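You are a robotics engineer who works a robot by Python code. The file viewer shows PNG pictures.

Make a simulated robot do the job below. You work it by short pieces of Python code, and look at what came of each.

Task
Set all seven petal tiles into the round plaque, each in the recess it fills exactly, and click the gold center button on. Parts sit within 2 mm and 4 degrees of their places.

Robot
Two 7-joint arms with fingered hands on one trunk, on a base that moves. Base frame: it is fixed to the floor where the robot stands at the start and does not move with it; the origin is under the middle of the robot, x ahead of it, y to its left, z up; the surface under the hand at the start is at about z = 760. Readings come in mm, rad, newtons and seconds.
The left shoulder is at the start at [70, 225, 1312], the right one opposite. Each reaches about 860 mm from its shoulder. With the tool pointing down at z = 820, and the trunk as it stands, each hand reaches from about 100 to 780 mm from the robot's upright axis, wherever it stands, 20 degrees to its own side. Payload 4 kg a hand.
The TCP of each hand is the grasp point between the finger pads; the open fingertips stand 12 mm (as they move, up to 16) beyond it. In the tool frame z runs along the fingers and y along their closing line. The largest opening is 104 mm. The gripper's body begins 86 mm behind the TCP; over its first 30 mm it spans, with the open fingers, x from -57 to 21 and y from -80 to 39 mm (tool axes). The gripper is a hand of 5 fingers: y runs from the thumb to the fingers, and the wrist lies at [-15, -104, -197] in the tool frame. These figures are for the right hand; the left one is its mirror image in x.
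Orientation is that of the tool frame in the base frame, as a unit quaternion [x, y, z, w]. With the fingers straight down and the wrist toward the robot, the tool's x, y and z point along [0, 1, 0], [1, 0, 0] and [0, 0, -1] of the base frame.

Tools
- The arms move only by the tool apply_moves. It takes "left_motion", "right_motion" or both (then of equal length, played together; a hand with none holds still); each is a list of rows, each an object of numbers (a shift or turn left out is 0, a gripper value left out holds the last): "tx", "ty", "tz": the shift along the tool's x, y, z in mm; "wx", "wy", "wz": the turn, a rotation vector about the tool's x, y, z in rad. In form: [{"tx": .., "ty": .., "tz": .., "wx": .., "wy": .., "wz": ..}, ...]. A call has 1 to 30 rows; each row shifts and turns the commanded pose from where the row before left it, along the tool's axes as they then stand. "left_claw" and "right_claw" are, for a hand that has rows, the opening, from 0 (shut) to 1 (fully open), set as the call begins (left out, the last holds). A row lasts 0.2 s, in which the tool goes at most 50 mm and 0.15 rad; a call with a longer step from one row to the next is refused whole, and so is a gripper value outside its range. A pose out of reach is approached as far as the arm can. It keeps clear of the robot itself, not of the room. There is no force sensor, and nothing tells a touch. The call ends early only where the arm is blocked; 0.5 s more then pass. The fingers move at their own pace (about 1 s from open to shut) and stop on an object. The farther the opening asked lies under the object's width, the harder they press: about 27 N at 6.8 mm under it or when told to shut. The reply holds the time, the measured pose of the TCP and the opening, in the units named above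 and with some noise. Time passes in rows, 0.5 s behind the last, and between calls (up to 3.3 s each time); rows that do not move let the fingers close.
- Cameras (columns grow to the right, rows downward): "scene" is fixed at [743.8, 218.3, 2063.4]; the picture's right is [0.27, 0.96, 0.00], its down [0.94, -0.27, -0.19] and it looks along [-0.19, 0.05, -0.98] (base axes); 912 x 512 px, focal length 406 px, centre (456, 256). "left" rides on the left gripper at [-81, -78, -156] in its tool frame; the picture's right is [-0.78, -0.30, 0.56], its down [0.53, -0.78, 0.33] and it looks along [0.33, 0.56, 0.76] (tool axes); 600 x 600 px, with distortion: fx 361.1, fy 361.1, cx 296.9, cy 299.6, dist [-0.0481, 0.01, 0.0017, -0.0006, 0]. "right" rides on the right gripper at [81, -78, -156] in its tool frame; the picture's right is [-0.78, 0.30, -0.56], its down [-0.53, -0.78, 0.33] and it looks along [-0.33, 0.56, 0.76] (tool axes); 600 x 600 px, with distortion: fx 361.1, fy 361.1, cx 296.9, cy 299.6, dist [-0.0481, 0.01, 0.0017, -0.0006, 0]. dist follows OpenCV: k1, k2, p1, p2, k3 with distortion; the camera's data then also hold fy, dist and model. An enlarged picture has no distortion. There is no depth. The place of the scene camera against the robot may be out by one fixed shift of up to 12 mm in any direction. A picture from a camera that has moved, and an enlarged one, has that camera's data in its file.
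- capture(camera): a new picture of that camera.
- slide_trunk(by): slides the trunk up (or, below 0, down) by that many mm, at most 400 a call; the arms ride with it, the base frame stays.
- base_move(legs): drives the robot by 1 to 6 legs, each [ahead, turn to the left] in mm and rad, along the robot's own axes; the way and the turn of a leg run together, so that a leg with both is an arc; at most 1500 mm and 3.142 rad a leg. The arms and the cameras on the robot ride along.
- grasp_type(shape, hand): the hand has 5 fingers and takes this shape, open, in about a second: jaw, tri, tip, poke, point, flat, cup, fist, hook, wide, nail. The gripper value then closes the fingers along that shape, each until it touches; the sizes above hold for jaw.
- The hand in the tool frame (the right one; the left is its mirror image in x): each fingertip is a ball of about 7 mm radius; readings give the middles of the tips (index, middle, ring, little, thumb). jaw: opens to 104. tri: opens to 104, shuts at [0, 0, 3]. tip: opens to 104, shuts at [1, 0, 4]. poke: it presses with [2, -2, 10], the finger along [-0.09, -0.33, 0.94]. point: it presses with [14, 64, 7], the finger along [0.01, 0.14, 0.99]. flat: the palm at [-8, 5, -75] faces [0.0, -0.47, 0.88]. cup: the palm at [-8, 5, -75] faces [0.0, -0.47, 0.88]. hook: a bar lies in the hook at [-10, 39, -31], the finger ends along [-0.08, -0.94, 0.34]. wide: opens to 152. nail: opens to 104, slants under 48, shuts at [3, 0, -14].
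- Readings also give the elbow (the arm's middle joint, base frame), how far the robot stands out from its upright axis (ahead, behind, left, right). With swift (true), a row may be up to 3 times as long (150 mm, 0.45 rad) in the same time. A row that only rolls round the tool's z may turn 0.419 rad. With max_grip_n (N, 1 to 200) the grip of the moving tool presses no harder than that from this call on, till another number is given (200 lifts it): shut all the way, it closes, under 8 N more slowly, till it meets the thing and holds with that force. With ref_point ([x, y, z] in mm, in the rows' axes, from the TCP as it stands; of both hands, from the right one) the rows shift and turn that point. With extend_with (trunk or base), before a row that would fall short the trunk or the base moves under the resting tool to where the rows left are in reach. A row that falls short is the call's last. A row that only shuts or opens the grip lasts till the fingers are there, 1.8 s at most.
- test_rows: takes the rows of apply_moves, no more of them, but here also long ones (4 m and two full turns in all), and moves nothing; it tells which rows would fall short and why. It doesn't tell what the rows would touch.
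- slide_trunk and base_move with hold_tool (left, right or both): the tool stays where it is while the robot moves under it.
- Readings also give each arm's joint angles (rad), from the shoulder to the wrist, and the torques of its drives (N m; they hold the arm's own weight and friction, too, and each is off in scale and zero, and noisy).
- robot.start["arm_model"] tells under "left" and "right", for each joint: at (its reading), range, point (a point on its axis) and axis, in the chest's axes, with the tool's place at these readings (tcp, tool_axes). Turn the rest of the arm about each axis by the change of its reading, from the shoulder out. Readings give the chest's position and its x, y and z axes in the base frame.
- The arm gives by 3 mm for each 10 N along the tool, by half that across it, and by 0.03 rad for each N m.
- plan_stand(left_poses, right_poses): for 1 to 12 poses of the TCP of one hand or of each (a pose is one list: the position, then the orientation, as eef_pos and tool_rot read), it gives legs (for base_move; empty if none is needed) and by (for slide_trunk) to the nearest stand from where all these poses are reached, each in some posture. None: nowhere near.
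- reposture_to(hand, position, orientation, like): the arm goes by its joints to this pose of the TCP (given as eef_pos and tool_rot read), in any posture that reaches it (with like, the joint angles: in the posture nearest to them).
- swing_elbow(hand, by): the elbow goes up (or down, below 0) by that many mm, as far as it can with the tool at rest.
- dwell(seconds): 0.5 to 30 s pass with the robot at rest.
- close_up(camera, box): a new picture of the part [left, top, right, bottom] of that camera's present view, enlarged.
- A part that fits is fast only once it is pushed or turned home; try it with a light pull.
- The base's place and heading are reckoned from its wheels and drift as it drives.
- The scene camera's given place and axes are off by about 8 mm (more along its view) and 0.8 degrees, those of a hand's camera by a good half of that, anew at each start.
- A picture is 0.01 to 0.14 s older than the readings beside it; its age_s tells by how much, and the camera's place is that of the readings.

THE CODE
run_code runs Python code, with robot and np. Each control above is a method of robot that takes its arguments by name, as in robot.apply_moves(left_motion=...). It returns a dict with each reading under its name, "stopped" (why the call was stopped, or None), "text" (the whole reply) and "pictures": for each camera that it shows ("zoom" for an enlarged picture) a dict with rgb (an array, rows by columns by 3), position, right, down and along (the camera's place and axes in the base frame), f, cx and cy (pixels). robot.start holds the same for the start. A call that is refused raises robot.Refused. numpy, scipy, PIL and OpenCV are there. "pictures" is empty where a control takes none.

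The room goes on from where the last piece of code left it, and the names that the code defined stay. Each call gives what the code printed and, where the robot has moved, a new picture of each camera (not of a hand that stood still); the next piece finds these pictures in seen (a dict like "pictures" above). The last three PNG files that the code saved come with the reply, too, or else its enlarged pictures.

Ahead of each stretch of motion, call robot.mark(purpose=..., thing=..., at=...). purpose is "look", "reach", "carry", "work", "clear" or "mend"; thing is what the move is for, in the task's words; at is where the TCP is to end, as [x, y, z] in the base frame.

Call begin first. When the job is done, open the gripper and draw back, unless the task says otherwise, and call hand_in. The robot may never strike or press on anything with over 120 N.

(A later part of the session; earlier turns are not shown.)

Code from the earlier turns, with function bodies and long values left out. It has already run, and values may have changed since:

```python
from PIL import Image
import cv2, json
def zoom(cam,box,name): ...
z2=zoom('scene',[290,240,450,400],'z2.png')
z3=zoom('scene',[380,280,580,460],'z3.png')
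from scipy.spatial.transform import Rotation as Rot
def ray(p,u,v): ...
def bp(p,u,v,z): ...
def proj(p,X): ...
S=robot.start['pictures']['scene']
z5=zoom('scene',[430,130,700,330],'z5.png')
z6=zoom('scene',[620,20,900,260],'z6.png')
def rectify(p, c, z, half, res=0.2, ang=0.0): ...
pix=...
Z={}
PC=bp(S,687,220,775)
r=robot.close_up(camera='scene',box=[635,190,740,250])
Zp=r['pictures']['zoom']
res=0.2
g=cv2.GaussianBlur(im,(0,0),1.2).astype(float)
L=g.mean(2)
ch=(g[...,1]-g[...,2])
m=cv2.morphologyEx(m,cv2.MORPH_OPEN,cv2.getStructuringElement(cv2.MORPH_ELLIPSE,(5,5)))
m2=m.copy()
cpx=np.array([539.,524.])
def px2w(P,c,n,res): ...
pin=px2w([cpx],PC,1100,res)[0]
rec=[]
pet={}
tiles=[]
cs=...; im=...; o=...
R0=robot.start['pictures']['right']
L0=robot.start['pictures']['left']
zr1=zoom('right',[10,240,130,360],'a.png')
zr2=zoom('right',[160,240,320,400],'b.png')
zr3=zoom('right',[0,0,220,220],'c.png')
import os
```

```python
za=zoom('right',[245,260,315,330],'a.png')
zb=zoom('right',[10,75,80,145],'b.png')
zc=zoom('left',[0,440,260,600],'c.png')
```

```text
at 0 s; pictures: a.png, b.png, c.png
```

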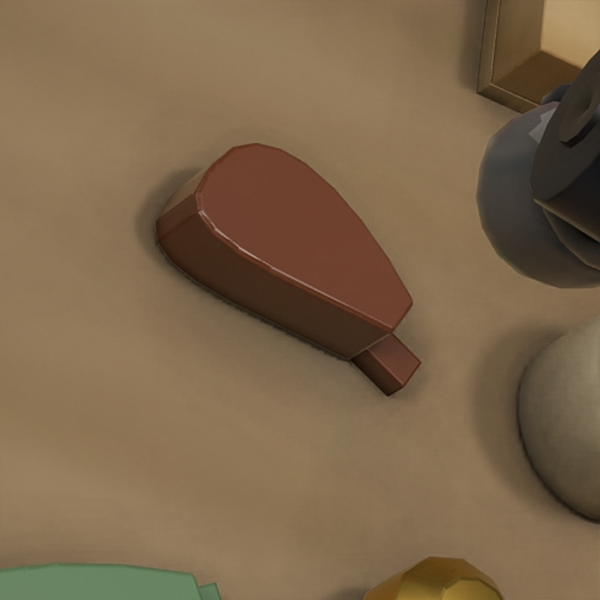

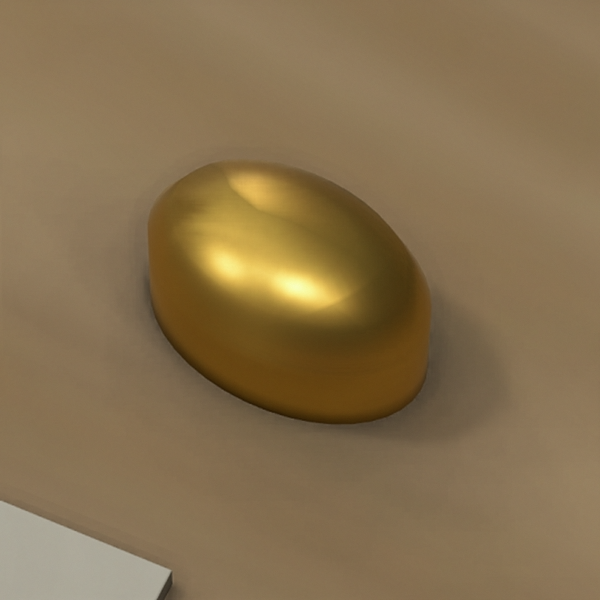

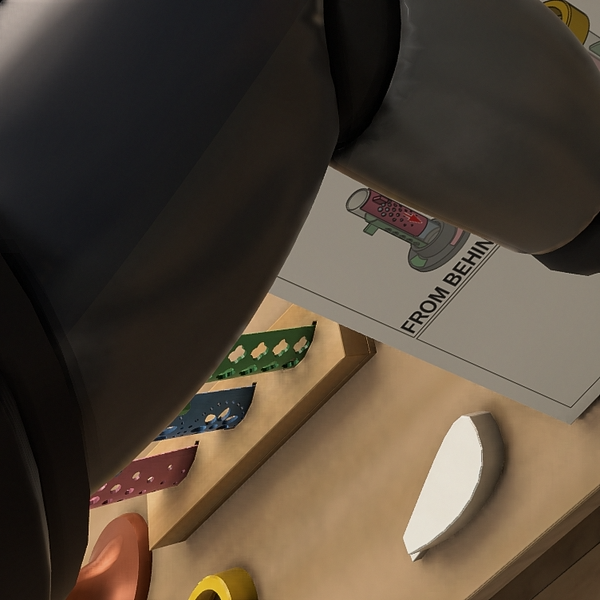

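```python
def vert_h(p,bot,top,z0=760):
    B=bp(p,*bot,z0); d=ray(p,*top); o=np.array(p['position'])
    s=((B-o)[:2]@d[:2])/(d[:2]@d[:2]); T=o+s*d
    return B,T[2]-z0,np.linalg.norm((T-B)[:2])
print('brown thick',vert_h(za,(349,360),(394,331)), vert_h(za,(156,231),(196,197)))
print('tab',vert_h(za,(389,395),(405,384)))
def tri(obs):
    A=np.zeros((3,3));b=np.zeros(3)
    for p,u,v in obs:
        d=ray(p,u,v);d/=np.linalg.norm(d);Pm=np.eye(3)-np.outer(d,d);A+=Pm;b+=Pm@np.array(p['position'])
    X=np.linalg.solve(A,b)
    e=[np.linalg.norm(np.cross(ray(p,u,v)/np.linalg.norm(ray(p,u,v)),X-p['position'])) for p,u,v in obs]
    return X,np.round(e,1)
TH=np.arctan2(0.2423,0.970); NN=np.array([np.cos(TH),np.sin(TH)]);TT=np.array([-np.sin(TH),np.cos(TH)])
def nt(X): return np.array([X[:2]@NN,X[:2]@TT]+([X[2]] if len(X)>2 else []))
print('pink tab',tri([(zr1,89,296),(z2,616,71)]))
print('brown tab',tri([(za,412,373),(z2,380,336)]))
print('teal tab',tri([(zr2,52,69),(z2,556,233)]))
print('board foot corner',tri([(zb,171,571),(z2,777,195)]))
print('vase top',tri([(zr3,510,136),(z2,742,398)]))
print('glue top',tri([(R0,241,190),(z2,530,292)]))
print('board1 low corner',tri([(L0,535,243),(z5,127,312)]))
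print('board1 low corner2',tri([(L0,248,535),(z5,395,135)]))
print('board2 top right',tri([(L0,112,39),(z3,697,204)]))
print('white tab',tri([(zc,413,558),(z5,480,90)]))
for nme,(p,a,b) in dict(candle=(z6,(385,286),(425,249)),tube=(z6,(695,142),(778,84)),green_st=(z5,(578,150),(578,118))).items():
    B,h,e=vert_h(p,a,b);print(nme,nt(B),h,e)
for nme,(u,v) in dict(b1a=(127,312),b1b=(395,135),b1footback1=(213,437),b1footback2=(486,254),b2a=(325,455),b2b=(590,263),rack1=(548,192),rack2=(688,113),rack3=(528,165),yring=(606,54)).items():
    print(nme,nt(bp(z5,u,v,762)))
```

```text
brown thick (array([ 668.32, -119.8 ,  760.  ]), np.float64(15.316676828585969), np.float64(0.18992377232579655)) (array([668.12, -76.23, 760.  ]), np.float64(15.12132737287061), np.float64(0.5983285900797443))
tab (array([ 666.84, -129.72,  760.  ]), np.float64(5.606203718359211), np.float64(0.24584513039815367))
pink tab (array([485.03, 163.26, 751.51]), array([7.5, 7.5]))
brown tab (array([ 673.71, -125.83,  760.45]), array([6.1, 6.1]))
teal tab (array([625.86,  62.45, 755.81]), array([7.9, 7.9]))
board foot corner (array([653.2 , 284.74, 749.37]), array([10., 10.]))
vase top (array([822.4 , 198.25, 890.76]), array([8.6, 8.6]))
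glue top (array([680.96,  42.55, 881.71]), array([6.7, 6.7]))
board1 low corner (array([464.79, 222.23, 777.79]), array([9.2, 9.2]))
board1 low corner2 (array([336.29, 631.8 , 751.55]), array([9.9, 9.9]))
board2 top right (array([ 855.19,  456.56, 1028.64]), array([11.1, 11.1]))
white tab (array([304.61, 766.23, 745.58]), array([8.9, 8.9]))
candle [598.33 961.88 760.  ] 120.42463016243119 2.2801697332783126
tube [ 645.19 1562.08  760.  ] 145.59730075183847 0.6832896132799273
green_st [612.65 735.22 760.  ] 58.91046426562161 29.251523310698257
b1a [507.07 111.33 762.  ]
b1b [475.02 535.95 762.  ]
b1footback1 [699.51 126.38 762.  ]
b1footback2 [671.3  551.26 762.  ]
b2a [788.18 235.99 762.  ]
b2b [748.16 661.07 762.  ]
rack1 [641.43 667.51 762.  ]
rack2 [642.65 890.06 762.  ]
rack3 [597.42 665.41 762.  ]
yring [518.73 843.36 762.  ]
at 0 s; pictures: none, as the robot has not moved
```

```python
print('leg foot',nt(bp(L0,480,438,0)))
# board tops
for zz in (1000,1020,1040,1060):
    a=bp(z5,195,383,zz);b=bp(z5,535,155,zz); c=bp(z3,697,204,zz); d=bp(z5,790,318,zz)
    print(zz,nt(a),nt(b),np.linalg.norm(a-b).round(),'|',nt(c),nt(d),np.linalg.norm(c-d).round())
print('table edge right cam',[nt(bp(R0,u,v,760)) for u,v in [(0,356),(150,388),(290,421)]])
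print('table edge left cam',[nt(bp(L0,u,v,760)) for u,v in [(598,265),(400,440),(232,595)]])
print('table back edge right cam',[nt(bp(R0,u,v,760)) for u,v in [(95,2),(240,112),(365,205)]])
za=zoom('left',[360,330,560,530],'a.png')
zb=zoom('scene',[480,320,700,500],'b.png')
zc=zoom('right',[280,130,460,310],'c.png')
```

```text
leg foot [497.36 323.46   0.  ]
1000 [ 656.03  120.91 1000.  ] [ 624.12  562.3  1000.  ] 443.0 | [ 945.53  252.98 1000.  ] [ 905.89  693.48 1000.  ] 442.0
1020 [ 658.26  119.23 1020.  ] [ 626.95  552.32 1020.  ] 434.0 | [ 942.31  248.81 1020.  ] [ 903.42  681.04 1020.  ] 434.0
1040 [ 660.49  117.55 1040.  ] [ 629.78  542.33 1040.  ] 426.0 | [ 939.09  244.65 1040.  ] [ 900.95  668.59 1040.  ] 426.0
1060 [ 662.72  115.87 1060.  ] [ 632.61  532.35 1060.  ] 418.0 | [ 935.88  240.48 1060.  ] [ 898.48  656.14 1060.  ] 417.0
table edge right cam [array([446.26,  31.9 , 760.  ]), array([ 448.03, -115.  ,  760.  ]), array([ 444.5 , -308.44,  760.  ])]
table edge left cam [array([454.85,  76.96, 760.  ]), array([454.92, 308.29, 760.  ]), array([444.02, 563.77, 760.  ])]
table back edge right cam [array([1008.53,  137.01,  760.  ]), array([ 960.37, -132.5 ,  760.  ]), array([ 916.8 , -442.98,  760.  ])]
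at 0 s; pictures: a.png, b.png, c.png
```

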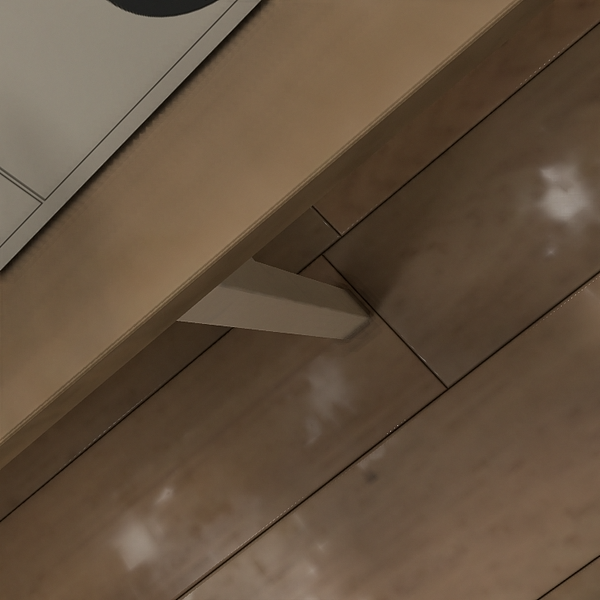

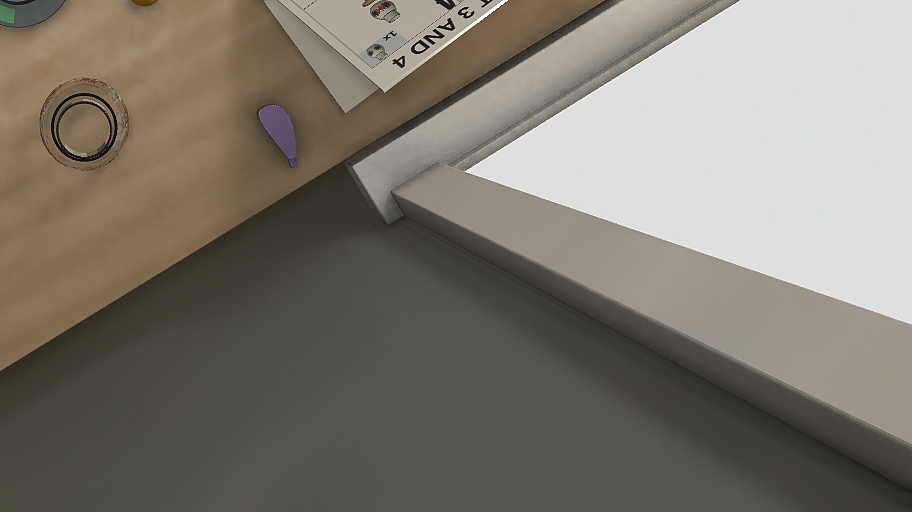

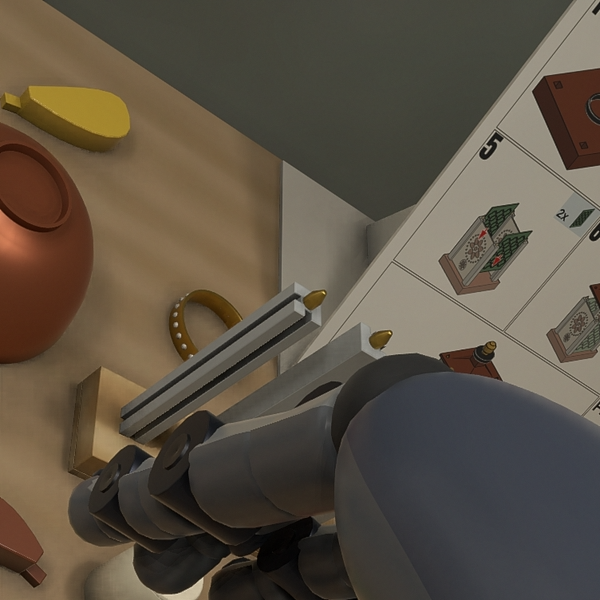

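```python
caps=[robot.capture(camera='right') for i in range(6)]
print(caps[0].keys()); print(caps[0]['text'])
for c in caps:
    p=c['pictures']['right'];print(p['position'],np.array(p['along'])*100,np.array(p['right'])*100)
AM=robot.start['arm_model']['right']
AX=np.array(AM['axis']);AX/=np.linalg.norm(AX,axis=1)[:,None];PT=np.array(AM['point']);Q0=np.array(AM['at']);RNG=np.array(AM['range'])
T0=np.eye(4);T0[:3,:3]=np.array(AM['tool_axes']).T;T0[:3,3]=AM['tcp']
def fk(q,full=False):
    T=np.eye(4);pts=[]
    for i in range(7):
        pts.append(T[:3,:3]@PT[i]+T[:3,3])
        R=Rot.from_rotvec(AX[i]*(q[i]-Q0[i])).as_matrix()
        E=np.eye(4);E[:3,:3]=R;E[:3,3]=PT[i]-R@PT[i];T=T@E
    return (T@T0,np.array(pts)) if full else T@T0
print(fk(np.zeros(7),True))
# sill
for nw in (1020,1040,1060):
    d=ray(zb,397,216);o=S['position'];s=(nw-o[:2]@NN)/(d[:2]@NN);X=o+s*d
    print(nw,nt(X),nt(bp(zb,352,166,X[2])),nt(bp(zb,610,2,X[2])))
print(nt(bp(zb,0,370,760)),nt(bp(zb,345,162,760)))
```

```text
dict_keys(['stopped', 'text', 'taken', 'pictures'])
taken
[ 362.5   57.4 1200.8] [ 55.58 -33.43 -76.11] [ 29.43 -77.72  55.63]
[ 362.5   57.4 1200.8] [ 55.58 -33.43 -76.11] [ 29.43 -77.72  55.63]
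[ 362.5   57.4 1200.8] [ 55.58 -33.43 -76.11] [ 29.43 -77.72  55.63]
[ 362.5   57.4 1200.8] [ 55.58 -33.43 -76.11] [ 29.43 -77.72  55.63]
[ 362.5   57.4 1200.8] [ 55.58 -33.43 -76.11] [ 29.43 -77.72  55.63]
[ 362.5   57.4 1200.8] [ 55.58 -33.43 -76.11] [ 29.43 -77.72  55.63]
(array([[  -0.  ,    0.8 ,   -0.6 ,   34.55],
       [   1.  ,    0.  ,    0.  , -210.11],
       [   0.  ,   -0.6 ,   -0.8 , -860.37],
       [   0.  ,    0.  ,    0.  ,    1.  ]]), array([[  69.8 , -155.2 ,    0.  ],
       [  69.81, -225.2 ,   -0.  ],
       [  69.9 , -225.25,  -98.99],
       [  89.97, -225.18, -329.98],
       [  69.96, -225.19, -429.1 ],
       [  69.95, -225.14, -639.98],
       [  69.96, -225.14, -694.96]]))
1020 [1020.    190.44 1086.07] [ 969.15  179.83 1086.07] [ 965.2   437.82 1086.07]
1040 [1040.    203.38 1006.44] [ 985.01  191.92 1006.44] [ 980.74  470.93 1006.44]
1060 [1060.    216.33  926.81] [1000.87  204.    926.81] [996.27 504.03 926.81]
[1024.02 -202.3   760.  ] [1026.78  224.97  760.  ]
at 0 s; pictures: none, as the robot has not moved
```

```python
from scipy.optimize import least_squares
def Rtool(psi):  # psi: direction of tool y (rad), z down
    y=np.array([np.cos(psi),np.sin(psi),0]);z=np.array([0,0,-1.]);return np.stack([np.cross(y,z),y,z],1)
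def Rz(a): return Rot.from_rotvec([0,0,a]).as_matrix()
def ik(p,R,q0,elbow_z=None,w=0.02):
    def f(q):
        T,pts=fk(q,True)
        r=[*(T[:3,3]-p),*(200*Rot.from_matrix(T[:3,:3]@R.T).as_rotvec())]
        r+=list(0.05*(q-q0))
        if elbow_z is not None: r.append(w*(pts[3][2]-elbow_z))
        return r
    s=least_squares(f,np.clip(q0,RNG[:,0]+1e-2,RNG[:,1]-1e-2),bounds=(RNG[:,0]+5e-3,RNG[:,1]-5e-3))
    return s.x,np.linalg.norm(s.fun[:6])
def chest_pose(n0,t0,head,zc): return np.array([n0,t0,zc]),Rz(np.radians(head))
def solve_nt(P,psi,stand,q0=None,ez=-120):
    c,Rc=chest_pose(*stand)
    p=Rc.T@(np.array(P)-c);R=Rc.T@Rtool(np.radians(psi))
    q,e=ik(p,R,q0,ez)
    pts=fk(q,True)[1]
    return q,e,Rc@pts[3]+c,Rc@pts[5]+c
qn=np.array([0.5,1.0,-0.3,1.5,0.0,-1.0,0.0])
for name,P,stand in [('plaque',(827,884,780),(170,700,90,1230)),('plaque',(827,884,780),(170,850,90,1230))]:
    print(name,stand)
    q00,e,el,wr=solve_nt(P,10,stand,qn)
    for sgn in (-1,1):
        q=q00
        for psi in range(10,10+sgn*190,sgn*20):
            q,e,el,wr=solve_nt(P,psi,stand,q)
            print(psi,q,round(e,1),el.round(),wr.round())
```

```text
plaque (170, 700, 90, 1230)
10 [ 2.07  2.34 -2.5   1.82  0.35 -0.99  1.5 ] 0.0 [ 641.  584. 1110.] [727. 851. 977.]
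-10 [ 2.21  2.31 -2.56  1.8   0.35 -1.29  1.75] 0.1 [ 646.  607. 1089.] [722. 887. 977.]
-30 [ 2.49  2.42 -2.56  1.73  0.26 -1.6   1.82] 0.1 [ 621.  636. 1028.] [729. 923. 977.]
-50 [ 2.69  2.46 -2.56  1.61  0.21 -1.82  1.96] 0.1 [612. 676. 999.] [748. 954. 977.]
-70 [ 2.84  2.45 -2.56  1.47  0.22 -1.98  2.17] 0.1 [614. 713. 989.] [777. 977. 977.]
-90 [ 2.84  2.37 -2.56  1.34  0.45 -2.    2.49] 15.3 [ 632.  719. 1006.] [812. 970. 979.]
-110 [ 2.83  2.3  -2.56  1.23  0.71 -2.    2.82] 22.9 [ 649.  721. 1024.] [844. 959. 984.]
-130 [ 2.94  2.26 -2.56  1.    0.81 -2.    3.  ] 25.3 [ 657.  746. 1029.] [887. 949. 976.]
-150 [ 2.96  2.19 -2.51  0.76  0.97 -2.    3.  ] 55.4 [ 670.  753. 1047.] [932. 904. 974.]
-170 [ 2.96  2.11 -2.56  0.45  1.26 -1.92  3.  ] 89.1 [ 684.  758. 1070.] [965. 837. 962.]
10 [ 2.07  2.34 -2.5   1.82  0.35 -0.99  1.5 ] 0.0 [ 641.  584. 1110.] [727. 851. 977.]
30 [ 2.04  2.41 -2.43  1.78  0.48 -0.72  1.04] 0.0 [ 625.  565. 1110.] [744. 819. 977.]
50 [ 2.03  2.44 -2.37  1.69  0.9  -0.53  0.35] 0.0 [ 619.  558. 1110.] [771. 794. 977.]
70 [ 2.04  2.41 -2.34  1.57  1.52 -0.55 -0.51] 0.0 [ 625.  565. 1110.] [805. 781. 977.]
90 [ 2.08  2.35 -2.34  1.41  1.89 -0.74 -1.12] 0.0 [ 641.  584. 1110.] [842. 780. 977.]
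110 [ 2.15  2.25 -2.39  1.24  2.05 -0.99 -1.52] 0.0 [ 660.  612. 1110.] [877. 791. 977.]
130 [ 2.26  2.15 -2.48  1.07  2.08 -1.23 -1.84] 0.0 [ 678.  649. 1110.] [906. 814. 977.]
150 [ 2.49  2.11 -2.56  0.92  1.89 -1.51 -2.1 ] 0.0 [ 684.  686. 1092.] [925. 845. 977.]
170 [ 2.78  2.15 -2.56  0.81  1.52 -1.78 -2.37] 0.0 [ 678.  725. 1065.] [932. 881. 977.]
190 [ 2.96  2.18 -2.56  0.79  1.19 -1.96 -2.67] 0.7 [ 671.  754. 1049.] [926. 916. 978.]
plaque (170, 850, 90, 1230)
10 [ 1.72  2.56 -2.4   1.83  0.32 -0.63  1.5 ] 0.0 [ 588.  657. 1175.] [727. 851. 977.]
-10 [ 1.83  2.56 -2.39  1.86  0.33 -0.97  1.71] 0.0 [ 588.  664. 1147.] [722. 887. 977.]
-30 [ 1.98  2.56 -2.37  1.84  0.37 -1.28  1.87] 0.0 [ 589.  680. 1110.] [729. 923. 977.]
-50 [ 2.02  2.45 -2.4   1.77  0.51 -1.49  2.17] 0.0 [ 617.  706. 1110.] [748. 954. 977.]
-70 [ 2.07  2.35 -2.42  1.66  0.7  -1.63  2.43] 0.0 [ 639.  732. 1110.] [777. 977. 977.]
-90 [ 2.13  2.27 -2.44  1.52  0.9  -1.72  2.66] 0.0 [ 656.  755. 1110.] [812. 988. 977.]
-110 [ 2.18  2.22 -2.45  1.36  1.1  -1.77  2.87] 0.0 [ 666.  774. 1110.] [849. 987. 977.]
-130 [ 2.4   2.3  -2.35  1.2   1.02 -1.95  3.  ] 0.1 [ 650.  788. 1066.] [883. 974. 977.]
-150 [ 2.59  2.28 -2.26  0.86  0.97 -2.    3.  ] 24.5 [ 655.  824. 1049.] [931. 938. 966.]
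-170 [ 2.96  2.14 -1.99  0.29  0.51 -2.    3.  ] 35.4 [ 683.  899. 1068.] [971. 906. 954.]
10 [ 1.72  2.56 -2.4   1.83  0.32 -0.63  1.5 ] 0.0 [ 588.  657. 1175.] [727. 851. 977.]
30 [ 1.67  2.56 -2.4   1.74  0.51 -0.31  1.07] 0.0 [ 588.  654. 1189.] [744. 819. 977.]
50 [ 1.68  2.56 -2.37  1.62 -1.36  0.22  2.65] 0.0 [ 588.  655. 1185.] [771. 794. 977.]
70 [ 1.77  2.56 -2.31  1.47 -0.91  0.53  1.89] 0.0 [ 589.  660. 1164.] [805. 781. 977.]
90 [ 1.93  2.56 -2.21  1.31 -1.03  0.91  1.62] 0.0 [ 590.  674. 1125.] [842. 780. 977.]
110 [ 2.02  2.48 -2.19  1.15 -1.08  1.2   1.34] 0.0 [ 611.  700. 1110.] [877. 791. 977.]
130 [ 2.08  2.36 -2.24  1.01 -1.12  1.41  1.06] 0.0 [ 638.  730. 1110.] [906. 814. 977.]
150 [ 2.14  2.27 -2.31  0.92 -1.2   1.57  0.8 ] 0.0 [ 658.  758. 1110.] [925. 845. 977.]
170 [ 2.2   2.2  -2.39  0.89 -1.33  1.68  0.55] 0.0 [ 670.  781. 1110.] [932. 881. 977.]
190 [ 2.24  2.17 -2.44  0.94 -1.49  1.75  0.33] 0.0 [ 676.  792. 1110.] [927. 917. 977.]
at 0 s; pictures: none, as the robot has not moved
```

```python
def margin(q): return np.min(np.minimum(q-RNG[:,0],RNG[:,1]-q))
def ik2(p,R,q0):
    mid=RNG.mean(1);half=(RNG[:,1]-RNG[:,0])/2
    lo=RNG[:,0]+5e-3;hi=RNG[:,1]-5e-3;hi=hi.copy();hi[1]=1.45
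    def f(q):
        T=fk(q)
        return [*(T[:3,3]-p),*(200*Rot.from_matrix(T[:3,:3]@R.T).as_rotvec()),*(1.0*((q-mid)/half)**3),*(0.05*(q-q0))]
    s=least_squares(f,np.clip(q0,lo+1e-3,hi-1e-3),bounds=(lo,hi))
    return s.x,np.linalg.norm(s.fun[:6])
def solve_nt(P,psi,stand,q0=None,R=None):
    c,Rc=chest_pose(*stand)
    p=Rc.T@(np.array(P)-c);R=Rc.T@(Rtool(np.radians(psi)) if R is None else R)
    q,e=ik2(p,R,q0)
    pts=fk(q,True)[1]
    return q,e,Rc@pts[3]+c,Rc@pts[5]+c
qn=np.array([0.3,0.8,0.5,1.3,0.0,-1.0,0.0])
for name,P,stand in [('plaque',(827,884,780),(170,700,90,1270)),('plaque',(827,884,780),(170,950,90,1270))]:
    print(name,stand)
    q00,e,el,wr=solve_nt(P,10,stand,qn)
    for sgn in (-1,1):
        q=q00
        for psi in range(10,10+sgn*170,sgn*20):
            q,e,el,wr=solve_nt(P,psi,stand,q)
            print(psi,q,round(e,1),el.round(),wr.round())
```

```text
plaque (170, 700, 90, 1270)
10 [-0.34  0.18  1.02  1.71  0.08 -1.1   0.52] 0.0 [472. 674. 963.] [727. 851. 977.]
-10 [-0.25  0.19  0.98  1.7  -0.18 -1.27  0.88] 0.0 [473. 703. 956.] [722. 887. 977.]
-30 [ 0.08  0.09  1.17  1.62 -0.55 -1.34  0.93] 0.0 [444. 804. 945.] [729. 923. 977.]
-50 [ 0.52  0.07  1.53  1.51 -1.05 -1.22  1.  ] 0.0 [439. 933. 986.] [748. 954. 977.]
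-70 [ 0.69  0.17  1.65  1.36 -1.33 -1.27  1.32] 0.0 [ 470.  974. 1021.] [777. 977. 977.]
-90 [ 0.78  0.29  1.75  1.18 -1.5  -1.4   1.65] 0.0 [ 509.  986. 1048.] [812. 988. 977.]
-110 [ 0.84  0.44  1.84  0.99 -1.57 -1.54  1.98] 0.0 [ 552.  982. 1071.] [849. 987. 977.]
-130 [ 0.84  0.58  1.93  0.81 -1.56 -1.67  2.31] 0.0 [ 592.  963. 1088.] [883. 974. 977.]
-150 [ 0.8   0.71  2.02  0.66 -1.44 -1.77  2.63] 0.0 [ 624.  935. 1097.] [910. 949. 977.]
10 [-0.34  0.18  1.02  1.71  0.08 -1.1   0.52] 0.0 [472. 674. 963.] [727. 851. 977.]
30 [-0.34  0.18  1.12  1.68  0.39 -1.03  0.  ] 0.0 [472. 670. 964.] [744. 819. 977.]
50 [-0.34  0.22  1.19  1.59  0.69 -1.08 -0.5 ] 0.0 [487. 670. 968.] [771. 794. 977.]
70 [-0.38  0.32  1.2   1.46  0.96 -1.18 -0.89] 0.0 [518. 663. 982.] [805. 781. 977.]
90 [-0.43  0.46  1.14  1.3   1.19 -1.28 -1.23] 0.0 [ 558.  657. 1005.] [842. 780. 977.]
110 [-0.48  0.62  1.01  1.12  1.39 -1.37 -1.55] 0.0 [ 601.  660. 1036.] [877. 791. 977.]
130 [-0.49  0.8   0.81  0.93  1.57 -1.46 -1.86] 0.0 [ 642.  678. 1070.] [906. 814. 977.]
150 [-0.43  0.97  0.51  0.75  1.74 -1.54 -2.19] 0.0 [ 673.  711. 1101.] [925. 845. 977.]
170 [-0.26  1.09  0.12  0.62  1.84 -1.61 -2.5 ] 0.0 [ 689.  750. 1120.] [932. 881. 977.]
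plaque (170, 950, 90, 1270)
10 [-0.38  0.01  1.72  1.61  0.58 -1.06 -0.34] 0.0 [420. 896. 965.] [727. 851. 977.]
-10 [-0.31 -0.01  1.69  1.68  0.24 -1.06  0.11] 0.0 [413. 918. 956.] [722. 887. 977.]
-30 [-0.25  0.01  1.64  1.69 -0.07 -1.15  0.54] 0.0 [420. 937. 951.] [729. 923. 977.]
-50 [-0.08  0.08  1.7   1.65 -0.38 -1.27  0.79] 0.0 [442. 991. 944.] [748. 954. 977.]
-70 [ 0.13  0.19  1.82  1.56 -0.7  -1.34  0.97] 0.0 [ 478. 1057.  952.] [777. 977. 977.]
-90 [ 0.28  0.33  1.92  1.43 -0.98 -1.4   1.22] 0.0 [ 521. 1098.  974.] [812. 988. 977.]
-110 [ 0.36  0.49  2.02  1.26 -1.18 -1.49  1.51] 0.0 [ 565. 1112. 1002.] [849. 987. 977.]
-130 [ 0.37  0.63  2.12  1.07 -1.27 -1.62  1.82] 0.0 [ 604. 1102. 1028.] [883. 974. 977.]
-150 [ 0.28  0.75  2.22  0.88 -1.21 -1.76  2.15] 0.0 [ 633. 1072. 1046.] [910. 949. 977.]
10 [-0.38  0.01  1.72  1.61  0.58 -1.06 -0.34] 0.0 [420. 896. 965.] [727. 851. 977.]
30 [-0.47  0.07  1.72  1.49  0.87 -1.12 -0.75] 0.0 [438. 870. 978.] [744. 819. 977.]
50 [-0.56  0.16  1.69  1.34  1.1  -1.24 -1.11] 0.0 [466. 847. 997.] [771. 794. 977.]
70 [-0.64  0.27  1.63  1.16  1.27 -1.37 -1.45] 0.0 [ 502.  832. 1020.] [805. 781. 977.]
90 [-0.71  0.4   1.54  0.96  1.38 -1.5  -1.77] 0.0 [ 543.  828. 1045.] [842. 780. 977.]
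110 [-0.76  0.55  1.41  0.77  1.44 -1.61 -2.08] 0.0 [ 584.  836. 1071.] [877. 791. 977.]
130 [-0.78  0.69  1.24  0.6   1.49 -1.7  -2.4 ] 0.0 [ 620.  855. 1093.] [906. 814. 977.]
150 [-0.78  0.8   1.01  0.5   1.53 -1.74 -2.7 ] 0.0 [ 645.  876. 1108.] [925. 845. 977.]
170 [-0.8   0.86  0.82  0.54  1.55 -1.74 -2.93] 0.0 [ 655.  884. 1118.] [932. 881. 977.]
at 0 s; pictures: none, as the robot has not moved
```

```python
zt=zoom('right',[150,170,270,290],'a.png')
c=np.array([605,25,775.])
im=rectify(R0,c,775,110,0.25)
zt2=zoom('right',[140,170,340,370],'b.png')
im=rectify(zt2,c,775,110,0.25)
for k in range(-100,101,20):
    q=int(440-k*4)
    cv2.line(im,(q,0),(q,880),(255,255,255),1);cv2.line(im,(0,q),(880,q),(255,255,255),1)
    cv2.putText(im,str(int(c[1]+k)),(q+2,14),0,0.45,(255,255,0),1);cv2.putText(im,str(int(c[0]+k)),(2,q-2),0,0.45,(0,255,255),1)
Image.fromarray(im).save('c.png')
print(nt(bp(S,140,100,0)),nt(bp(S,95,85,0)),nt(bp(S,213,357,0)))
```

```text
[-1234.55  -857.15     0.  ] [-1449.21 -1043.32     0.  ] [  263.61 -1057.82     0.  ]
at 0 s; pictures: a.png, b.png, c.png
```

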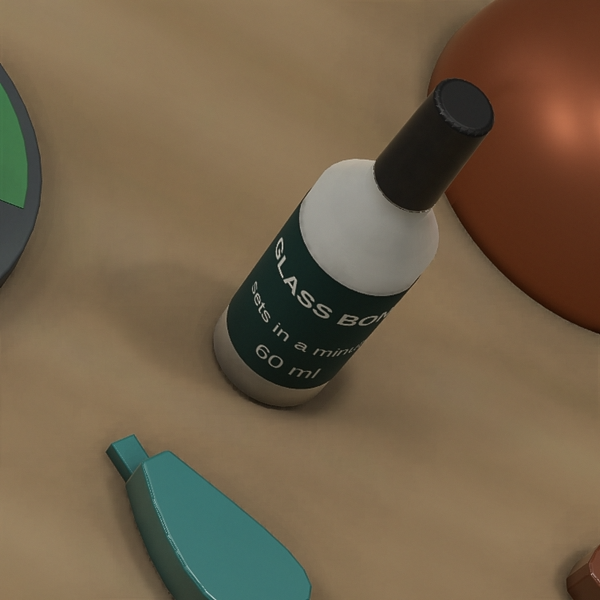

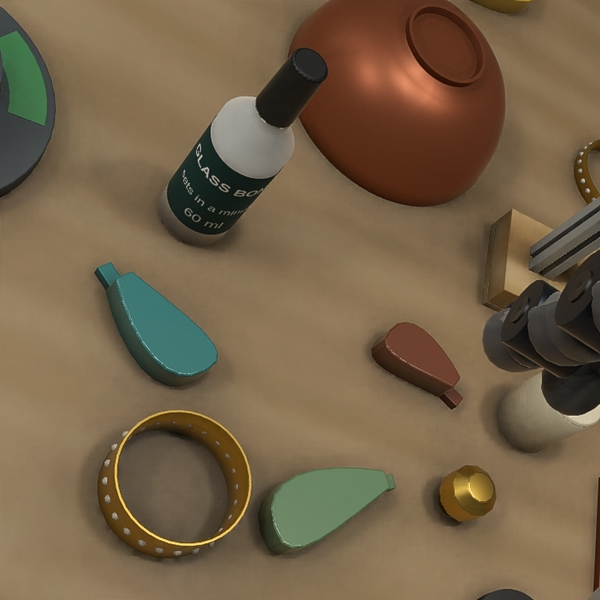

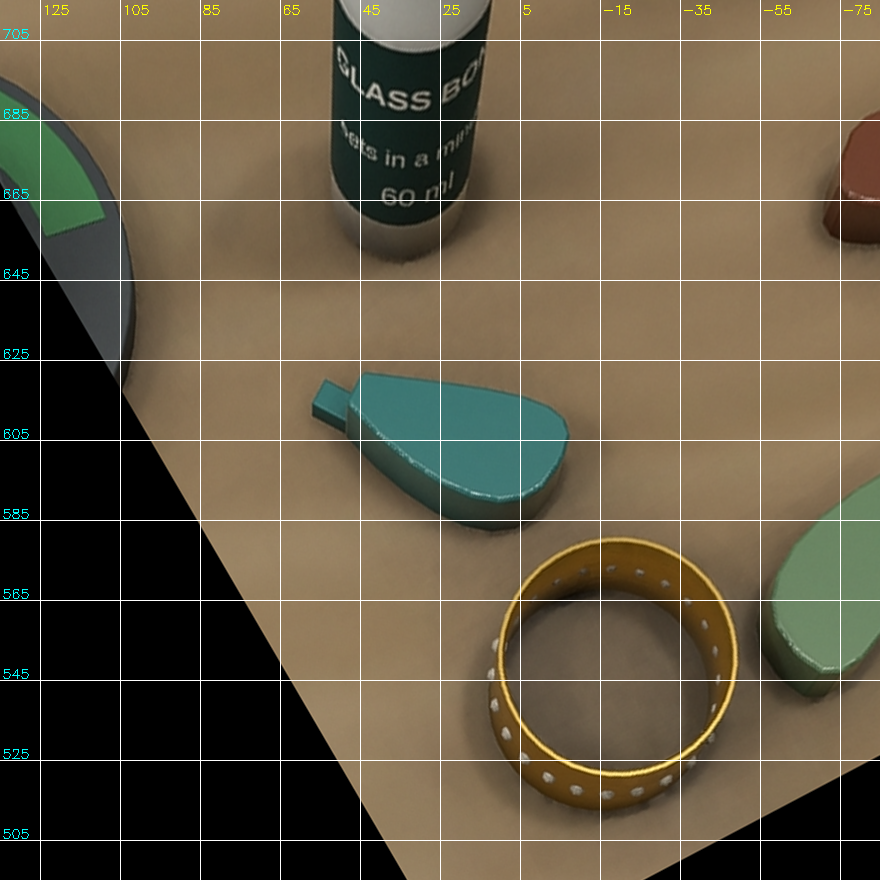

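```python
from scipy.spatial.transform import Slerp
import pickle
ST={'r':robot.start}
LOG=[]
def upd(r):
    if 'right_eef_pos' in r: ST['r']=r
    return r
def pose():
    r=ST['r'];return np.array(r['right_eef_pos'],float),Rot.from_quat(r['right_tool_rot']).as_matrix()
def yaw_of(R): return np.arctan2(R[1,1],R[0,1])
def show(r=None):
    r=r or ST['r'];p,R=pose()
    print('t',r['t'],'stopped',r['stopped'],'| pos',p,'nt',nt(p),'psi_nt',round(np.degrees(yaw_of(R)-TH),1),'zaxis',R[:,2]*100)
    print('  grip',r['right_grip_width'],'tips',r['right_fingertips'])
    print('  q',r['right_joint angles'],'tq',r['right_joint torques'],'elbow nt',nt(np.array(r['right_elbow'])),'base',r['robot x, y, heading'],'chest z',r['chest position'][2])
def make_rows(wps,vmax=42,wmax=0.135,blend=60,ease=(2.0,3.0),start=None):
    """wps: list of (pos,R); corners rounded; returns rows and poses"""
    p0,R0_=start or pose()
    P=[p0]+[np.array(w[0],float) for w in wps];Rs=[R0_]+[w[1] for w in wps]
    n=len(P)-1
    sl=Slerp(np.arange(n+1),Rot.from_matrix(np.array(Rs)))
    L=[max(np.linalg.norm(P[i+1]-P[i]),1e-6) for i in range(n)]
    bl=blend if np.ndim(blend) else [blend]*(n-1)
    pts=[];us=[]
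    def lin(u): i=min(int(u),n-1);return P[i]+(P[i+1]-P[i])*(u-i)
    u0=0
    for i in range(1,n):
        a=i-min(bl[i-1]/L[i-1],0.5 if i>1 else 0.9);b=i+min(bl[i-1]/L[i],0.5 if i<n-1 else 0.9)
        for u in np.linspace(u0,a,40,endpoint=False): pts.append(lin(u));us.append(u)
        for s in np.linspace(0,1,40,endpoint=False):
            pts.append((1-s)**2*lin(a)+2*s*(1-s)*P[i]+s*s*lin(b));us.append((1-s)**2*a+2*s*(1-s)*i+s*s*b)
        u0=b
    for u in np.linspace(u0,n,40): pts.append(lin(u));us.append(u)
    pts=np.array(pts);us=np.clip(np.array(us),0,n);RR=sl(us)
    dc=np.maximum(np.linalg.norm(np.diff(pts,axis=0),axis=1)/vmax,(RR[:-1].inv()*RR[1:]).magnitude()/wmax)+1e-9
    C=np.r_[0,np.cumsum(dc)]
    N=1
    while True:
        k=np.arange(N)+0.5
        v=np.minimum(1,np.minimum(k/max(ease[0],1e-3),(N-k)/max(ease[1],1e-3)))
        if v.sum()>=C[-1]: break
        N+=1
    s=np.cumsum(v)/v.sum()*C[-1]
    PP=[p0]+[np.array([np.interp(x,C,pts[:,j]) for j in range(3)]) for x in s]
    RS=[R0_]+list(sl(np.clip(np.interp(s,C,us),0,n)).as_matrix())
    rows=[]
    for i in range(N):
        d=RS[i].T@(PP[i+1]-PP[i]);w=Rot.from_matrix(RS[i].T@RS[i+1]).as_rotvec()
        rows.append(dict(tx=float(d[0]),ty=float(d[1]),tz=float(d[2]),wx=float(w[0]),wy=float(w[1]),wz=float(w[2])))
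    return rows,list(zip(PP,RS))
def play(rows,claw=None,**kw):
    for i in range(0,len(rows),30):
        a=dict(right_motion=rows[i:i+30],**kw)
        if claw is not None: a['right_claw']=float(claw)
        r=upd(robot.apply_moves(**a))
        if r['stopped']: break
    show(r);return r
def snap(tag,boxes=()):
    c=robot.capture(camera='right')['pictures']['right']
    e=dict(tag=tag,r={k:v for k,v in ST['r'].items() if k!='pictures'},full=c,z=[robot.close_up(camera='right',box=list(b))['pictures']['zoom'] for b in boxes])
    LOG.append(e);return e
e0=snap('start',[[140,170,340,370],[160,240,320,400],[10,240,130,360],[0,0,220,220]])
tgt=np.array([594,2,850.]);Rg=Rtool(np.radians(-15))
rows,ps=make_rows([(tgt,Rg)])
print(len(rows),robot.test_rows(right_motion=rows)['text'])
robot.mark(purpose='reach',thing='teal petal tile',at=[603,8,774])
r=upd(robot.grasp_type(shape='tri',hand='right'));show()
r=play(rows,claw=42/104)
print(r['text'])
```

```text
9 every row is in reach
right fingertips at the last pose, as now bent (base frame): [[650.0, -8.0, 847.0], [647.0, -25.0, 846.0], [643.0, -41.0, 850.0], [637.0, -55.0, 869.0], [536.0, 17.0, 848.0]]
t 0.9 stopped None | pos [ 441.5  -23.6 1044.4] nt [ 422.62 -129.89 1044.4 ] psi_nt -14.0 zaxis [   0.    0. -100.]
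  grip 102.1 tips [[7.8, 58.2, 3.2], [-8.0, 58.9, 3.0], [-24.9, -8.1, -49.5], [-35.8, -8.3, -54.6], [-0.2, -58.4, 2.3]]
  q [0.463, 0.063, -0.761, 2.18, -0.091, -2.002, 0.721] tq [10.97, -4.16, 1.83, 4.24, -0.5, 0.46, 0.03] elbow nt [ 165.15 -281.72 1024.2 ] base [1.1, 3.1, 0.002] chest z 1311.9
t 3.1 stopped None | pos [593.8   3.5 848.8] nt [ 576.95 -140.51  848.8 ] psi_nt -29.0 zaxis [   0.24   -0.32 -100.  ]
  grip 41.3 tips [[9.5, 28.0, 4.2], [-8.6, 29.2, 3.9], [-25.4, -6.2, -55.1], [-35.4, -8.4, -62.0], [-1.1, -29.1, 2.9]]
  q [0.597, -0.026, -0.862, 1.197, -0.152, -1.318, 1.121] tq [14.72, -4.44, 1.81, 6.45, -0.61, 0.2, 0.13] elbow nt [ 206.76 -259.13 1044.7 ] base [1.1, 3.1, 0.002] chest z 1312.3
t: 3.1
left_eef_pos: [386.8, 380.8, 963.0]
left_tool_rot: [0.707, 0.707, 0.0, 0.0]
left_grip_width: 103.7
left_shape: jaw
left_fingertips: [[-6.4, 58.5, 3.2], [11.4, 58.6, 4.0], [27.7, 60.5, 0.0], [43.4, 56.2, -19.1], [-0.5, -59.2, 1.9]]
left_joint angles: [-0.469, 0.805, 0.335, 2.25, 0.702, -1.173, 0.304]
left_joint torques: [2.87, 6.99, 3.69, 3.13, -0.06, 0.77, -0.06]
left_elbow: [-15.4, 467.4, 1103.0]
right_eef_pos: [593.8, 3.5, 848.8]
right_tool_rot: [0.793, 0.609, 0.0, 0.002]
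right_grip_width: 41.3
right_shape: tri
right_fingertips: [[9.5, 28.0, 4.2], [-8.6, 29.2, 3.9], [-25.4, -6.2, -55.1], [-35.4, -8.4, -62.0], [-1.1, -29.1, 2.9]]
right_joint angles: [0.597, -0.026, -0.862, 1.197, -0.152, -1.318, 1.121]
right_joint torques: [14.72, -4.44, 1.81, 6.45, -0.61, 0.2, 0.13]
right_elbow: [263.4, -201.3, 1044.7]
right joints allow a turn about the tool's z of: [0.524, -2.094]
trunk travel left (down, up): [-807.0, 133.0]
robot x, y, heading: [1.1, 3.1, 0.002]
stands out: [655.0, 270.0, 544.0, 308.0]
chest position: [0.6, 0.6, 1312.3]
chest axes: [[1.0, 0.0, 0.0], [0.0, 1.0, -0.0003], [0.0, 0.0003, 1.0]]
at 3 s; pictures: scene, right, 037_zoom.png, 038_zoom.png, 039_zoom.png
```

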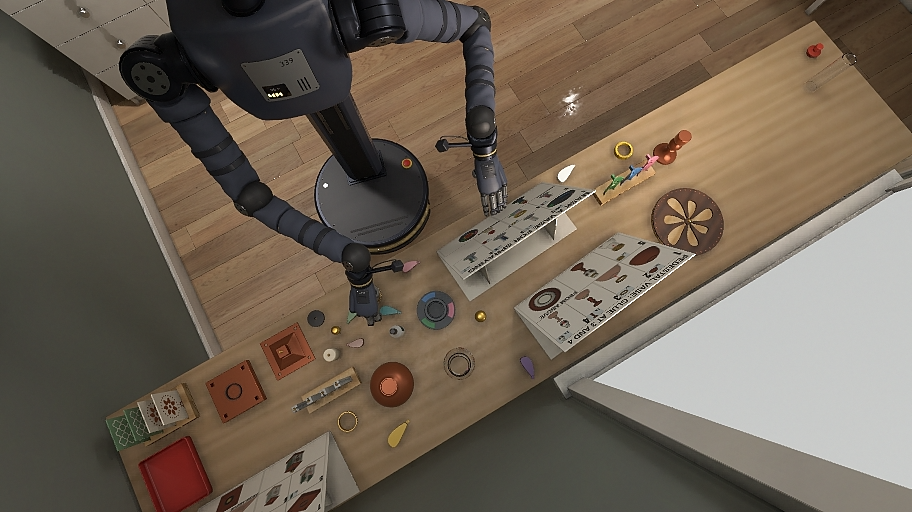

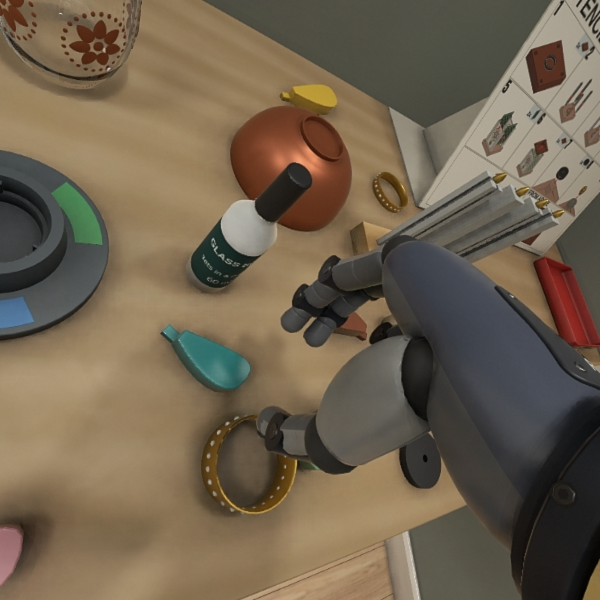

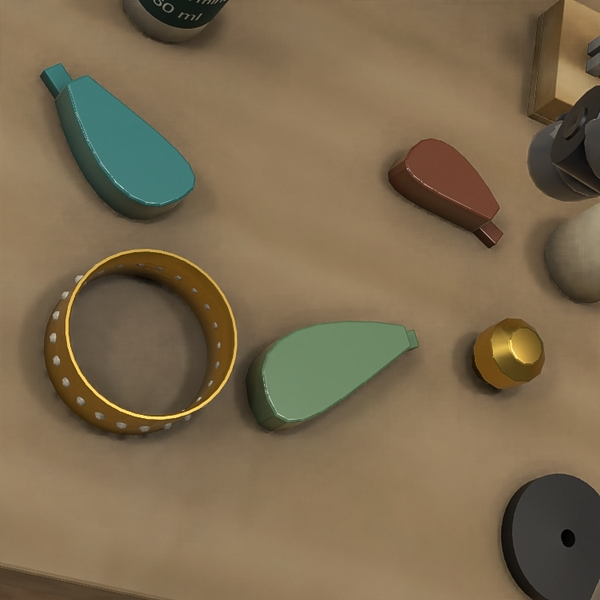

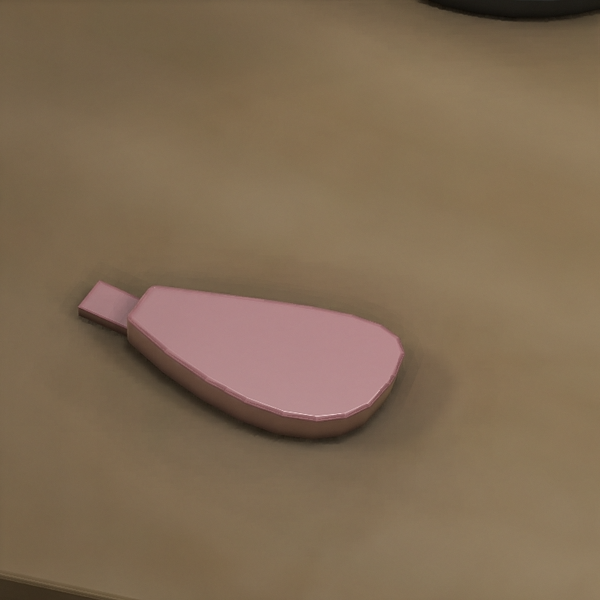

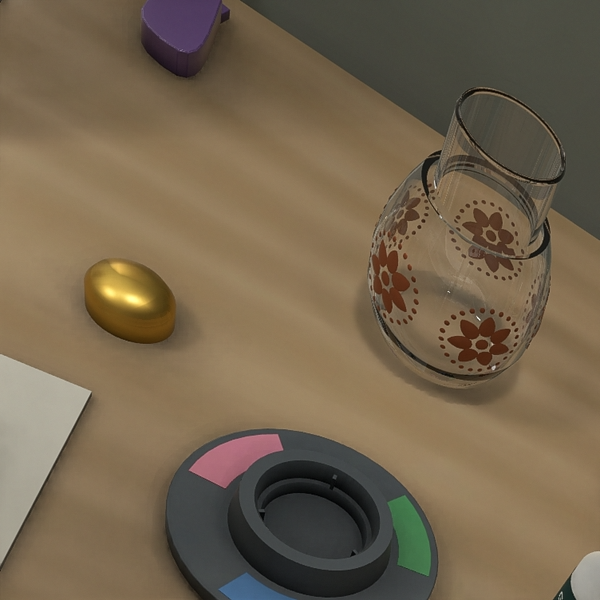

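```python
e1=snap('teal_hover',[[150,300,260,410],[240,290,390,450],[140,160,360,380],[190,400,310,520]])
for i,z in enumerate(e1['z'][:3]): Image.fromarray(cv2.resize(z['rgb'],None,fx=1.5,fy=1.5,interpolation=cv2.INTER_CUBIC)).save(f'{"abc"[i]}.png')
p,R=pose();c=e1['full']
Rc=np.stack([c['right'],c['down'],c['along']],1)
print(R.T@(c['position']-p)); print((R.T@Rc).T*100)
c=R0;p_,R_=np.array(robot.start['right_eef_pos']),Rot.from_quat(robot.start['right_tool_rot']).as_matrix()
print(R_.T@(c['position']-p_)); print((R_.T@np.stack([c['right'],c['down'],c['along']],1)).T*100)
c=e0['full'];p_,R_=np.array(e0['r']['right_eef_pos']),Rot.from_quat(e0['r']['right_tool_rot']).as_matrix()
print(R_.T@(c['position']-p_))
print(robot.start['text'][:600])
```

```text
[  81.11  -79.23 -155.75]
[[-77.74  29.56 -55.52]
 [-53.42 -77.62  33.48]
 [-33.2   55.69  76.13]]
[  80.9  -79.1 -156.4]
[[-77.72  29.43 -55.63]
 [-53.32 -77.74  33.35]
 [-33.43  55.58  76.11]]
[  80.9  -79.1 -156.4]
t: 0.0
left_eef_pos: [386.8, 380.5, 963.4]
left_tool_rot: [0.707, 0.707, 0.0, 0.0]
left_grip_width: 103.7
left_shape: jaw
left_fingertips: [[-6.4, 58.5, 3.2], [11.4, 58.6, 4.0], [27.7, 60.5, 0.0], [43.4, 56.2, -19.1], [-0.5, -59.2, 1.9]]
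left_joint angles: [-0.469, 0.806, 0.337, 2.251, 0.702, -1.175, 0.304]
left_joint torques: [3.18, 7.39, 3.67, 3.16, -0.09, 0.81, -0.06]
left_elbow: [-14.2, 470.1, 1103.8]
right_eef_pos: [441.6, -23.5, 1044.4]
right_tool_rot: [0.707, 0.707, 0.0, 0.0]
right_grip_width: 103.9
right_shape: jaw
right_fingertips: [[5.6, 57.7, 2.8], [-10.2, 58.1, 3.9], [-27.9, 59.1,
at 3 s; pictures: a.png, b.png, c.png
```

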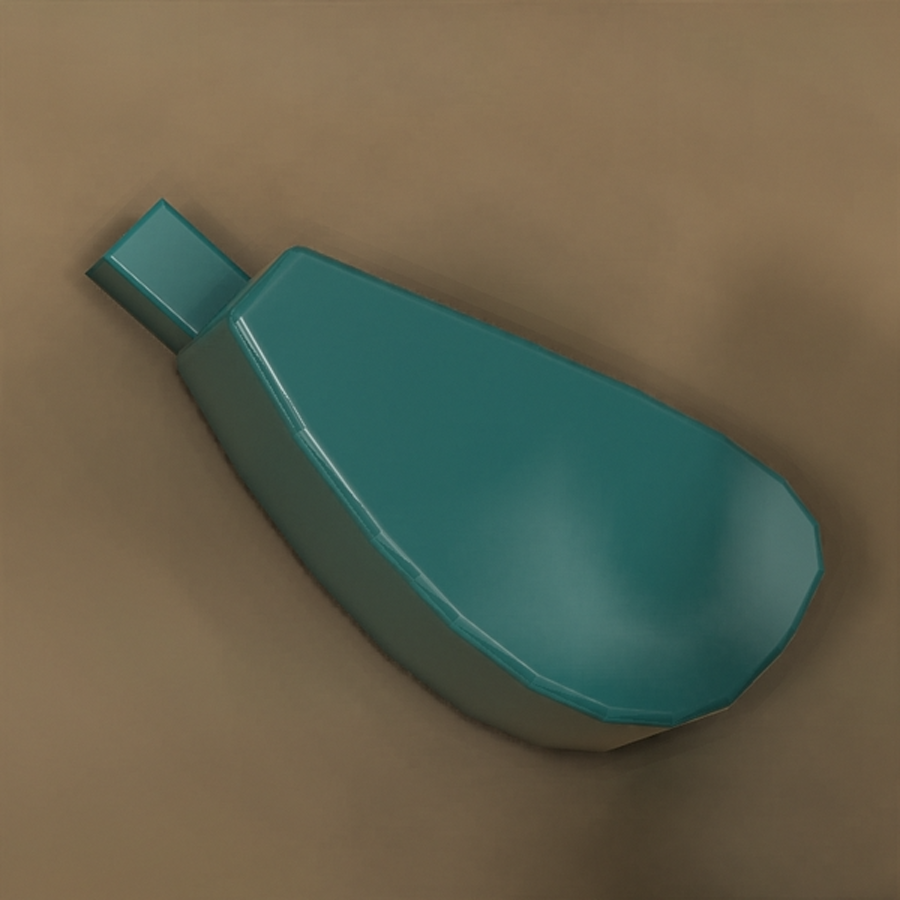

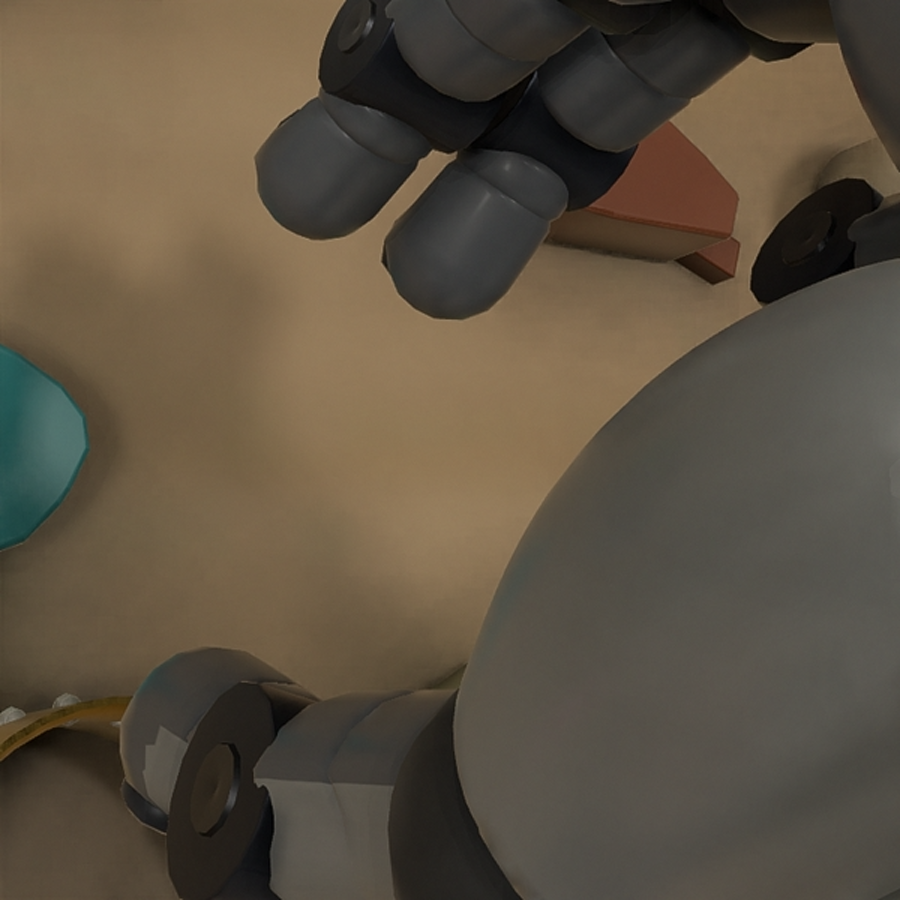

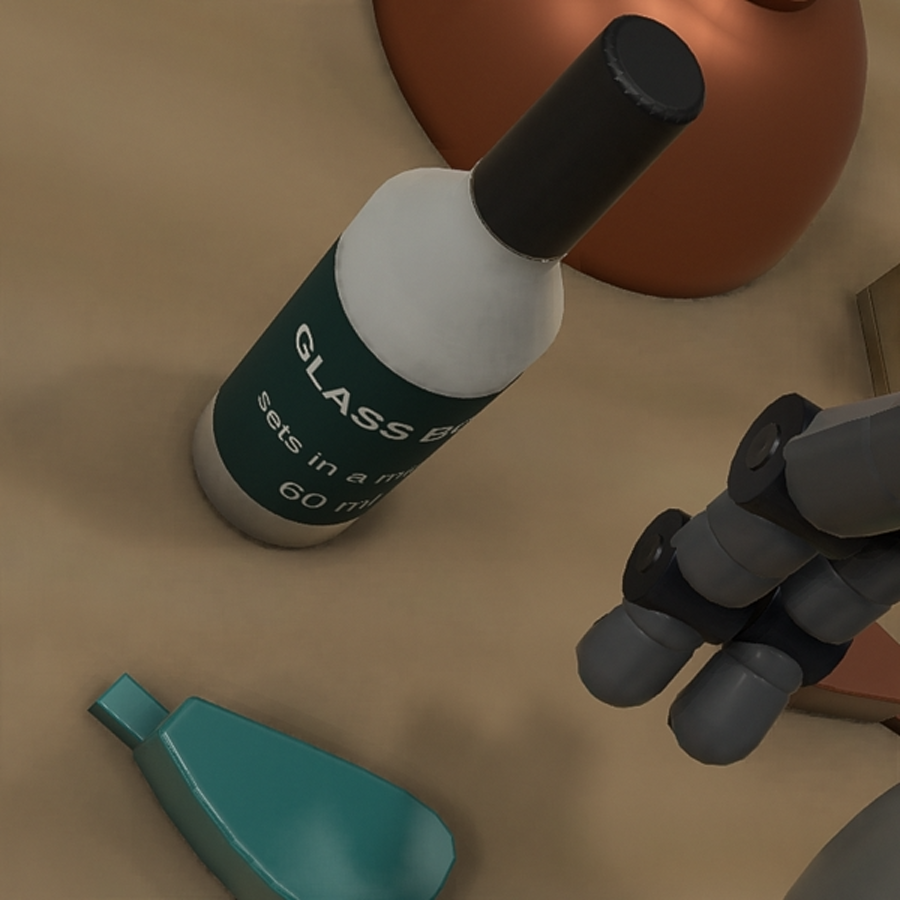

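```python
p,R=pose()
tips=np.array(ST['r']['right_fingertips'])
zf=e1['z'][1]
im=cv2.resize(zf['rgb'],None,fx=1.5,fy=1.5,interpolation=cv2.INTER_CUBIC)
for i in (0,1,4):
    X=p+R@tips[i];uv=proj(zf,X)[0];dep=(X-zf['position'])@zf['along']
    print(i,uv*1.5,zf['f']*7/dep*1.5)
    cv2.circle(im,tuple(int(v) for v in (uv+.5)*1.5-.5),int(zf['f']*7/dep*1.5),(0,255,0),1)
Image.fromarray(im).save('a.png')
z=e0['z'][1]
Image.fromarray(cv2.resize(z['rgb'][40:240,20:220],None,fx=4.5,fy=4.5,interpolation=cv2.INTER_CUBIC)).save('b.png')
print({k:v for k,v in zf.items() if k!='rgb'})
```

```text
0 [333.33 138.  ] 68.6391859357475
1 [472.49 217.55] 66.54809976130862
4 [240.47 718.61] 80.05416750611275
{'position': array([ 537.8,  102.8, 1004.1]), 'right': array([ 0.08, -0.83,  0.56]), 'down': array([-0.89, -0.32, -0.34]), 'along': array([ 0.45, -0.47, -0.76]), 'f': 1341.8, 'cx': 231.6, 'cy': 35.9, 'age_s': 0.038}
at 3 s; pictures: a.png, b.png
```

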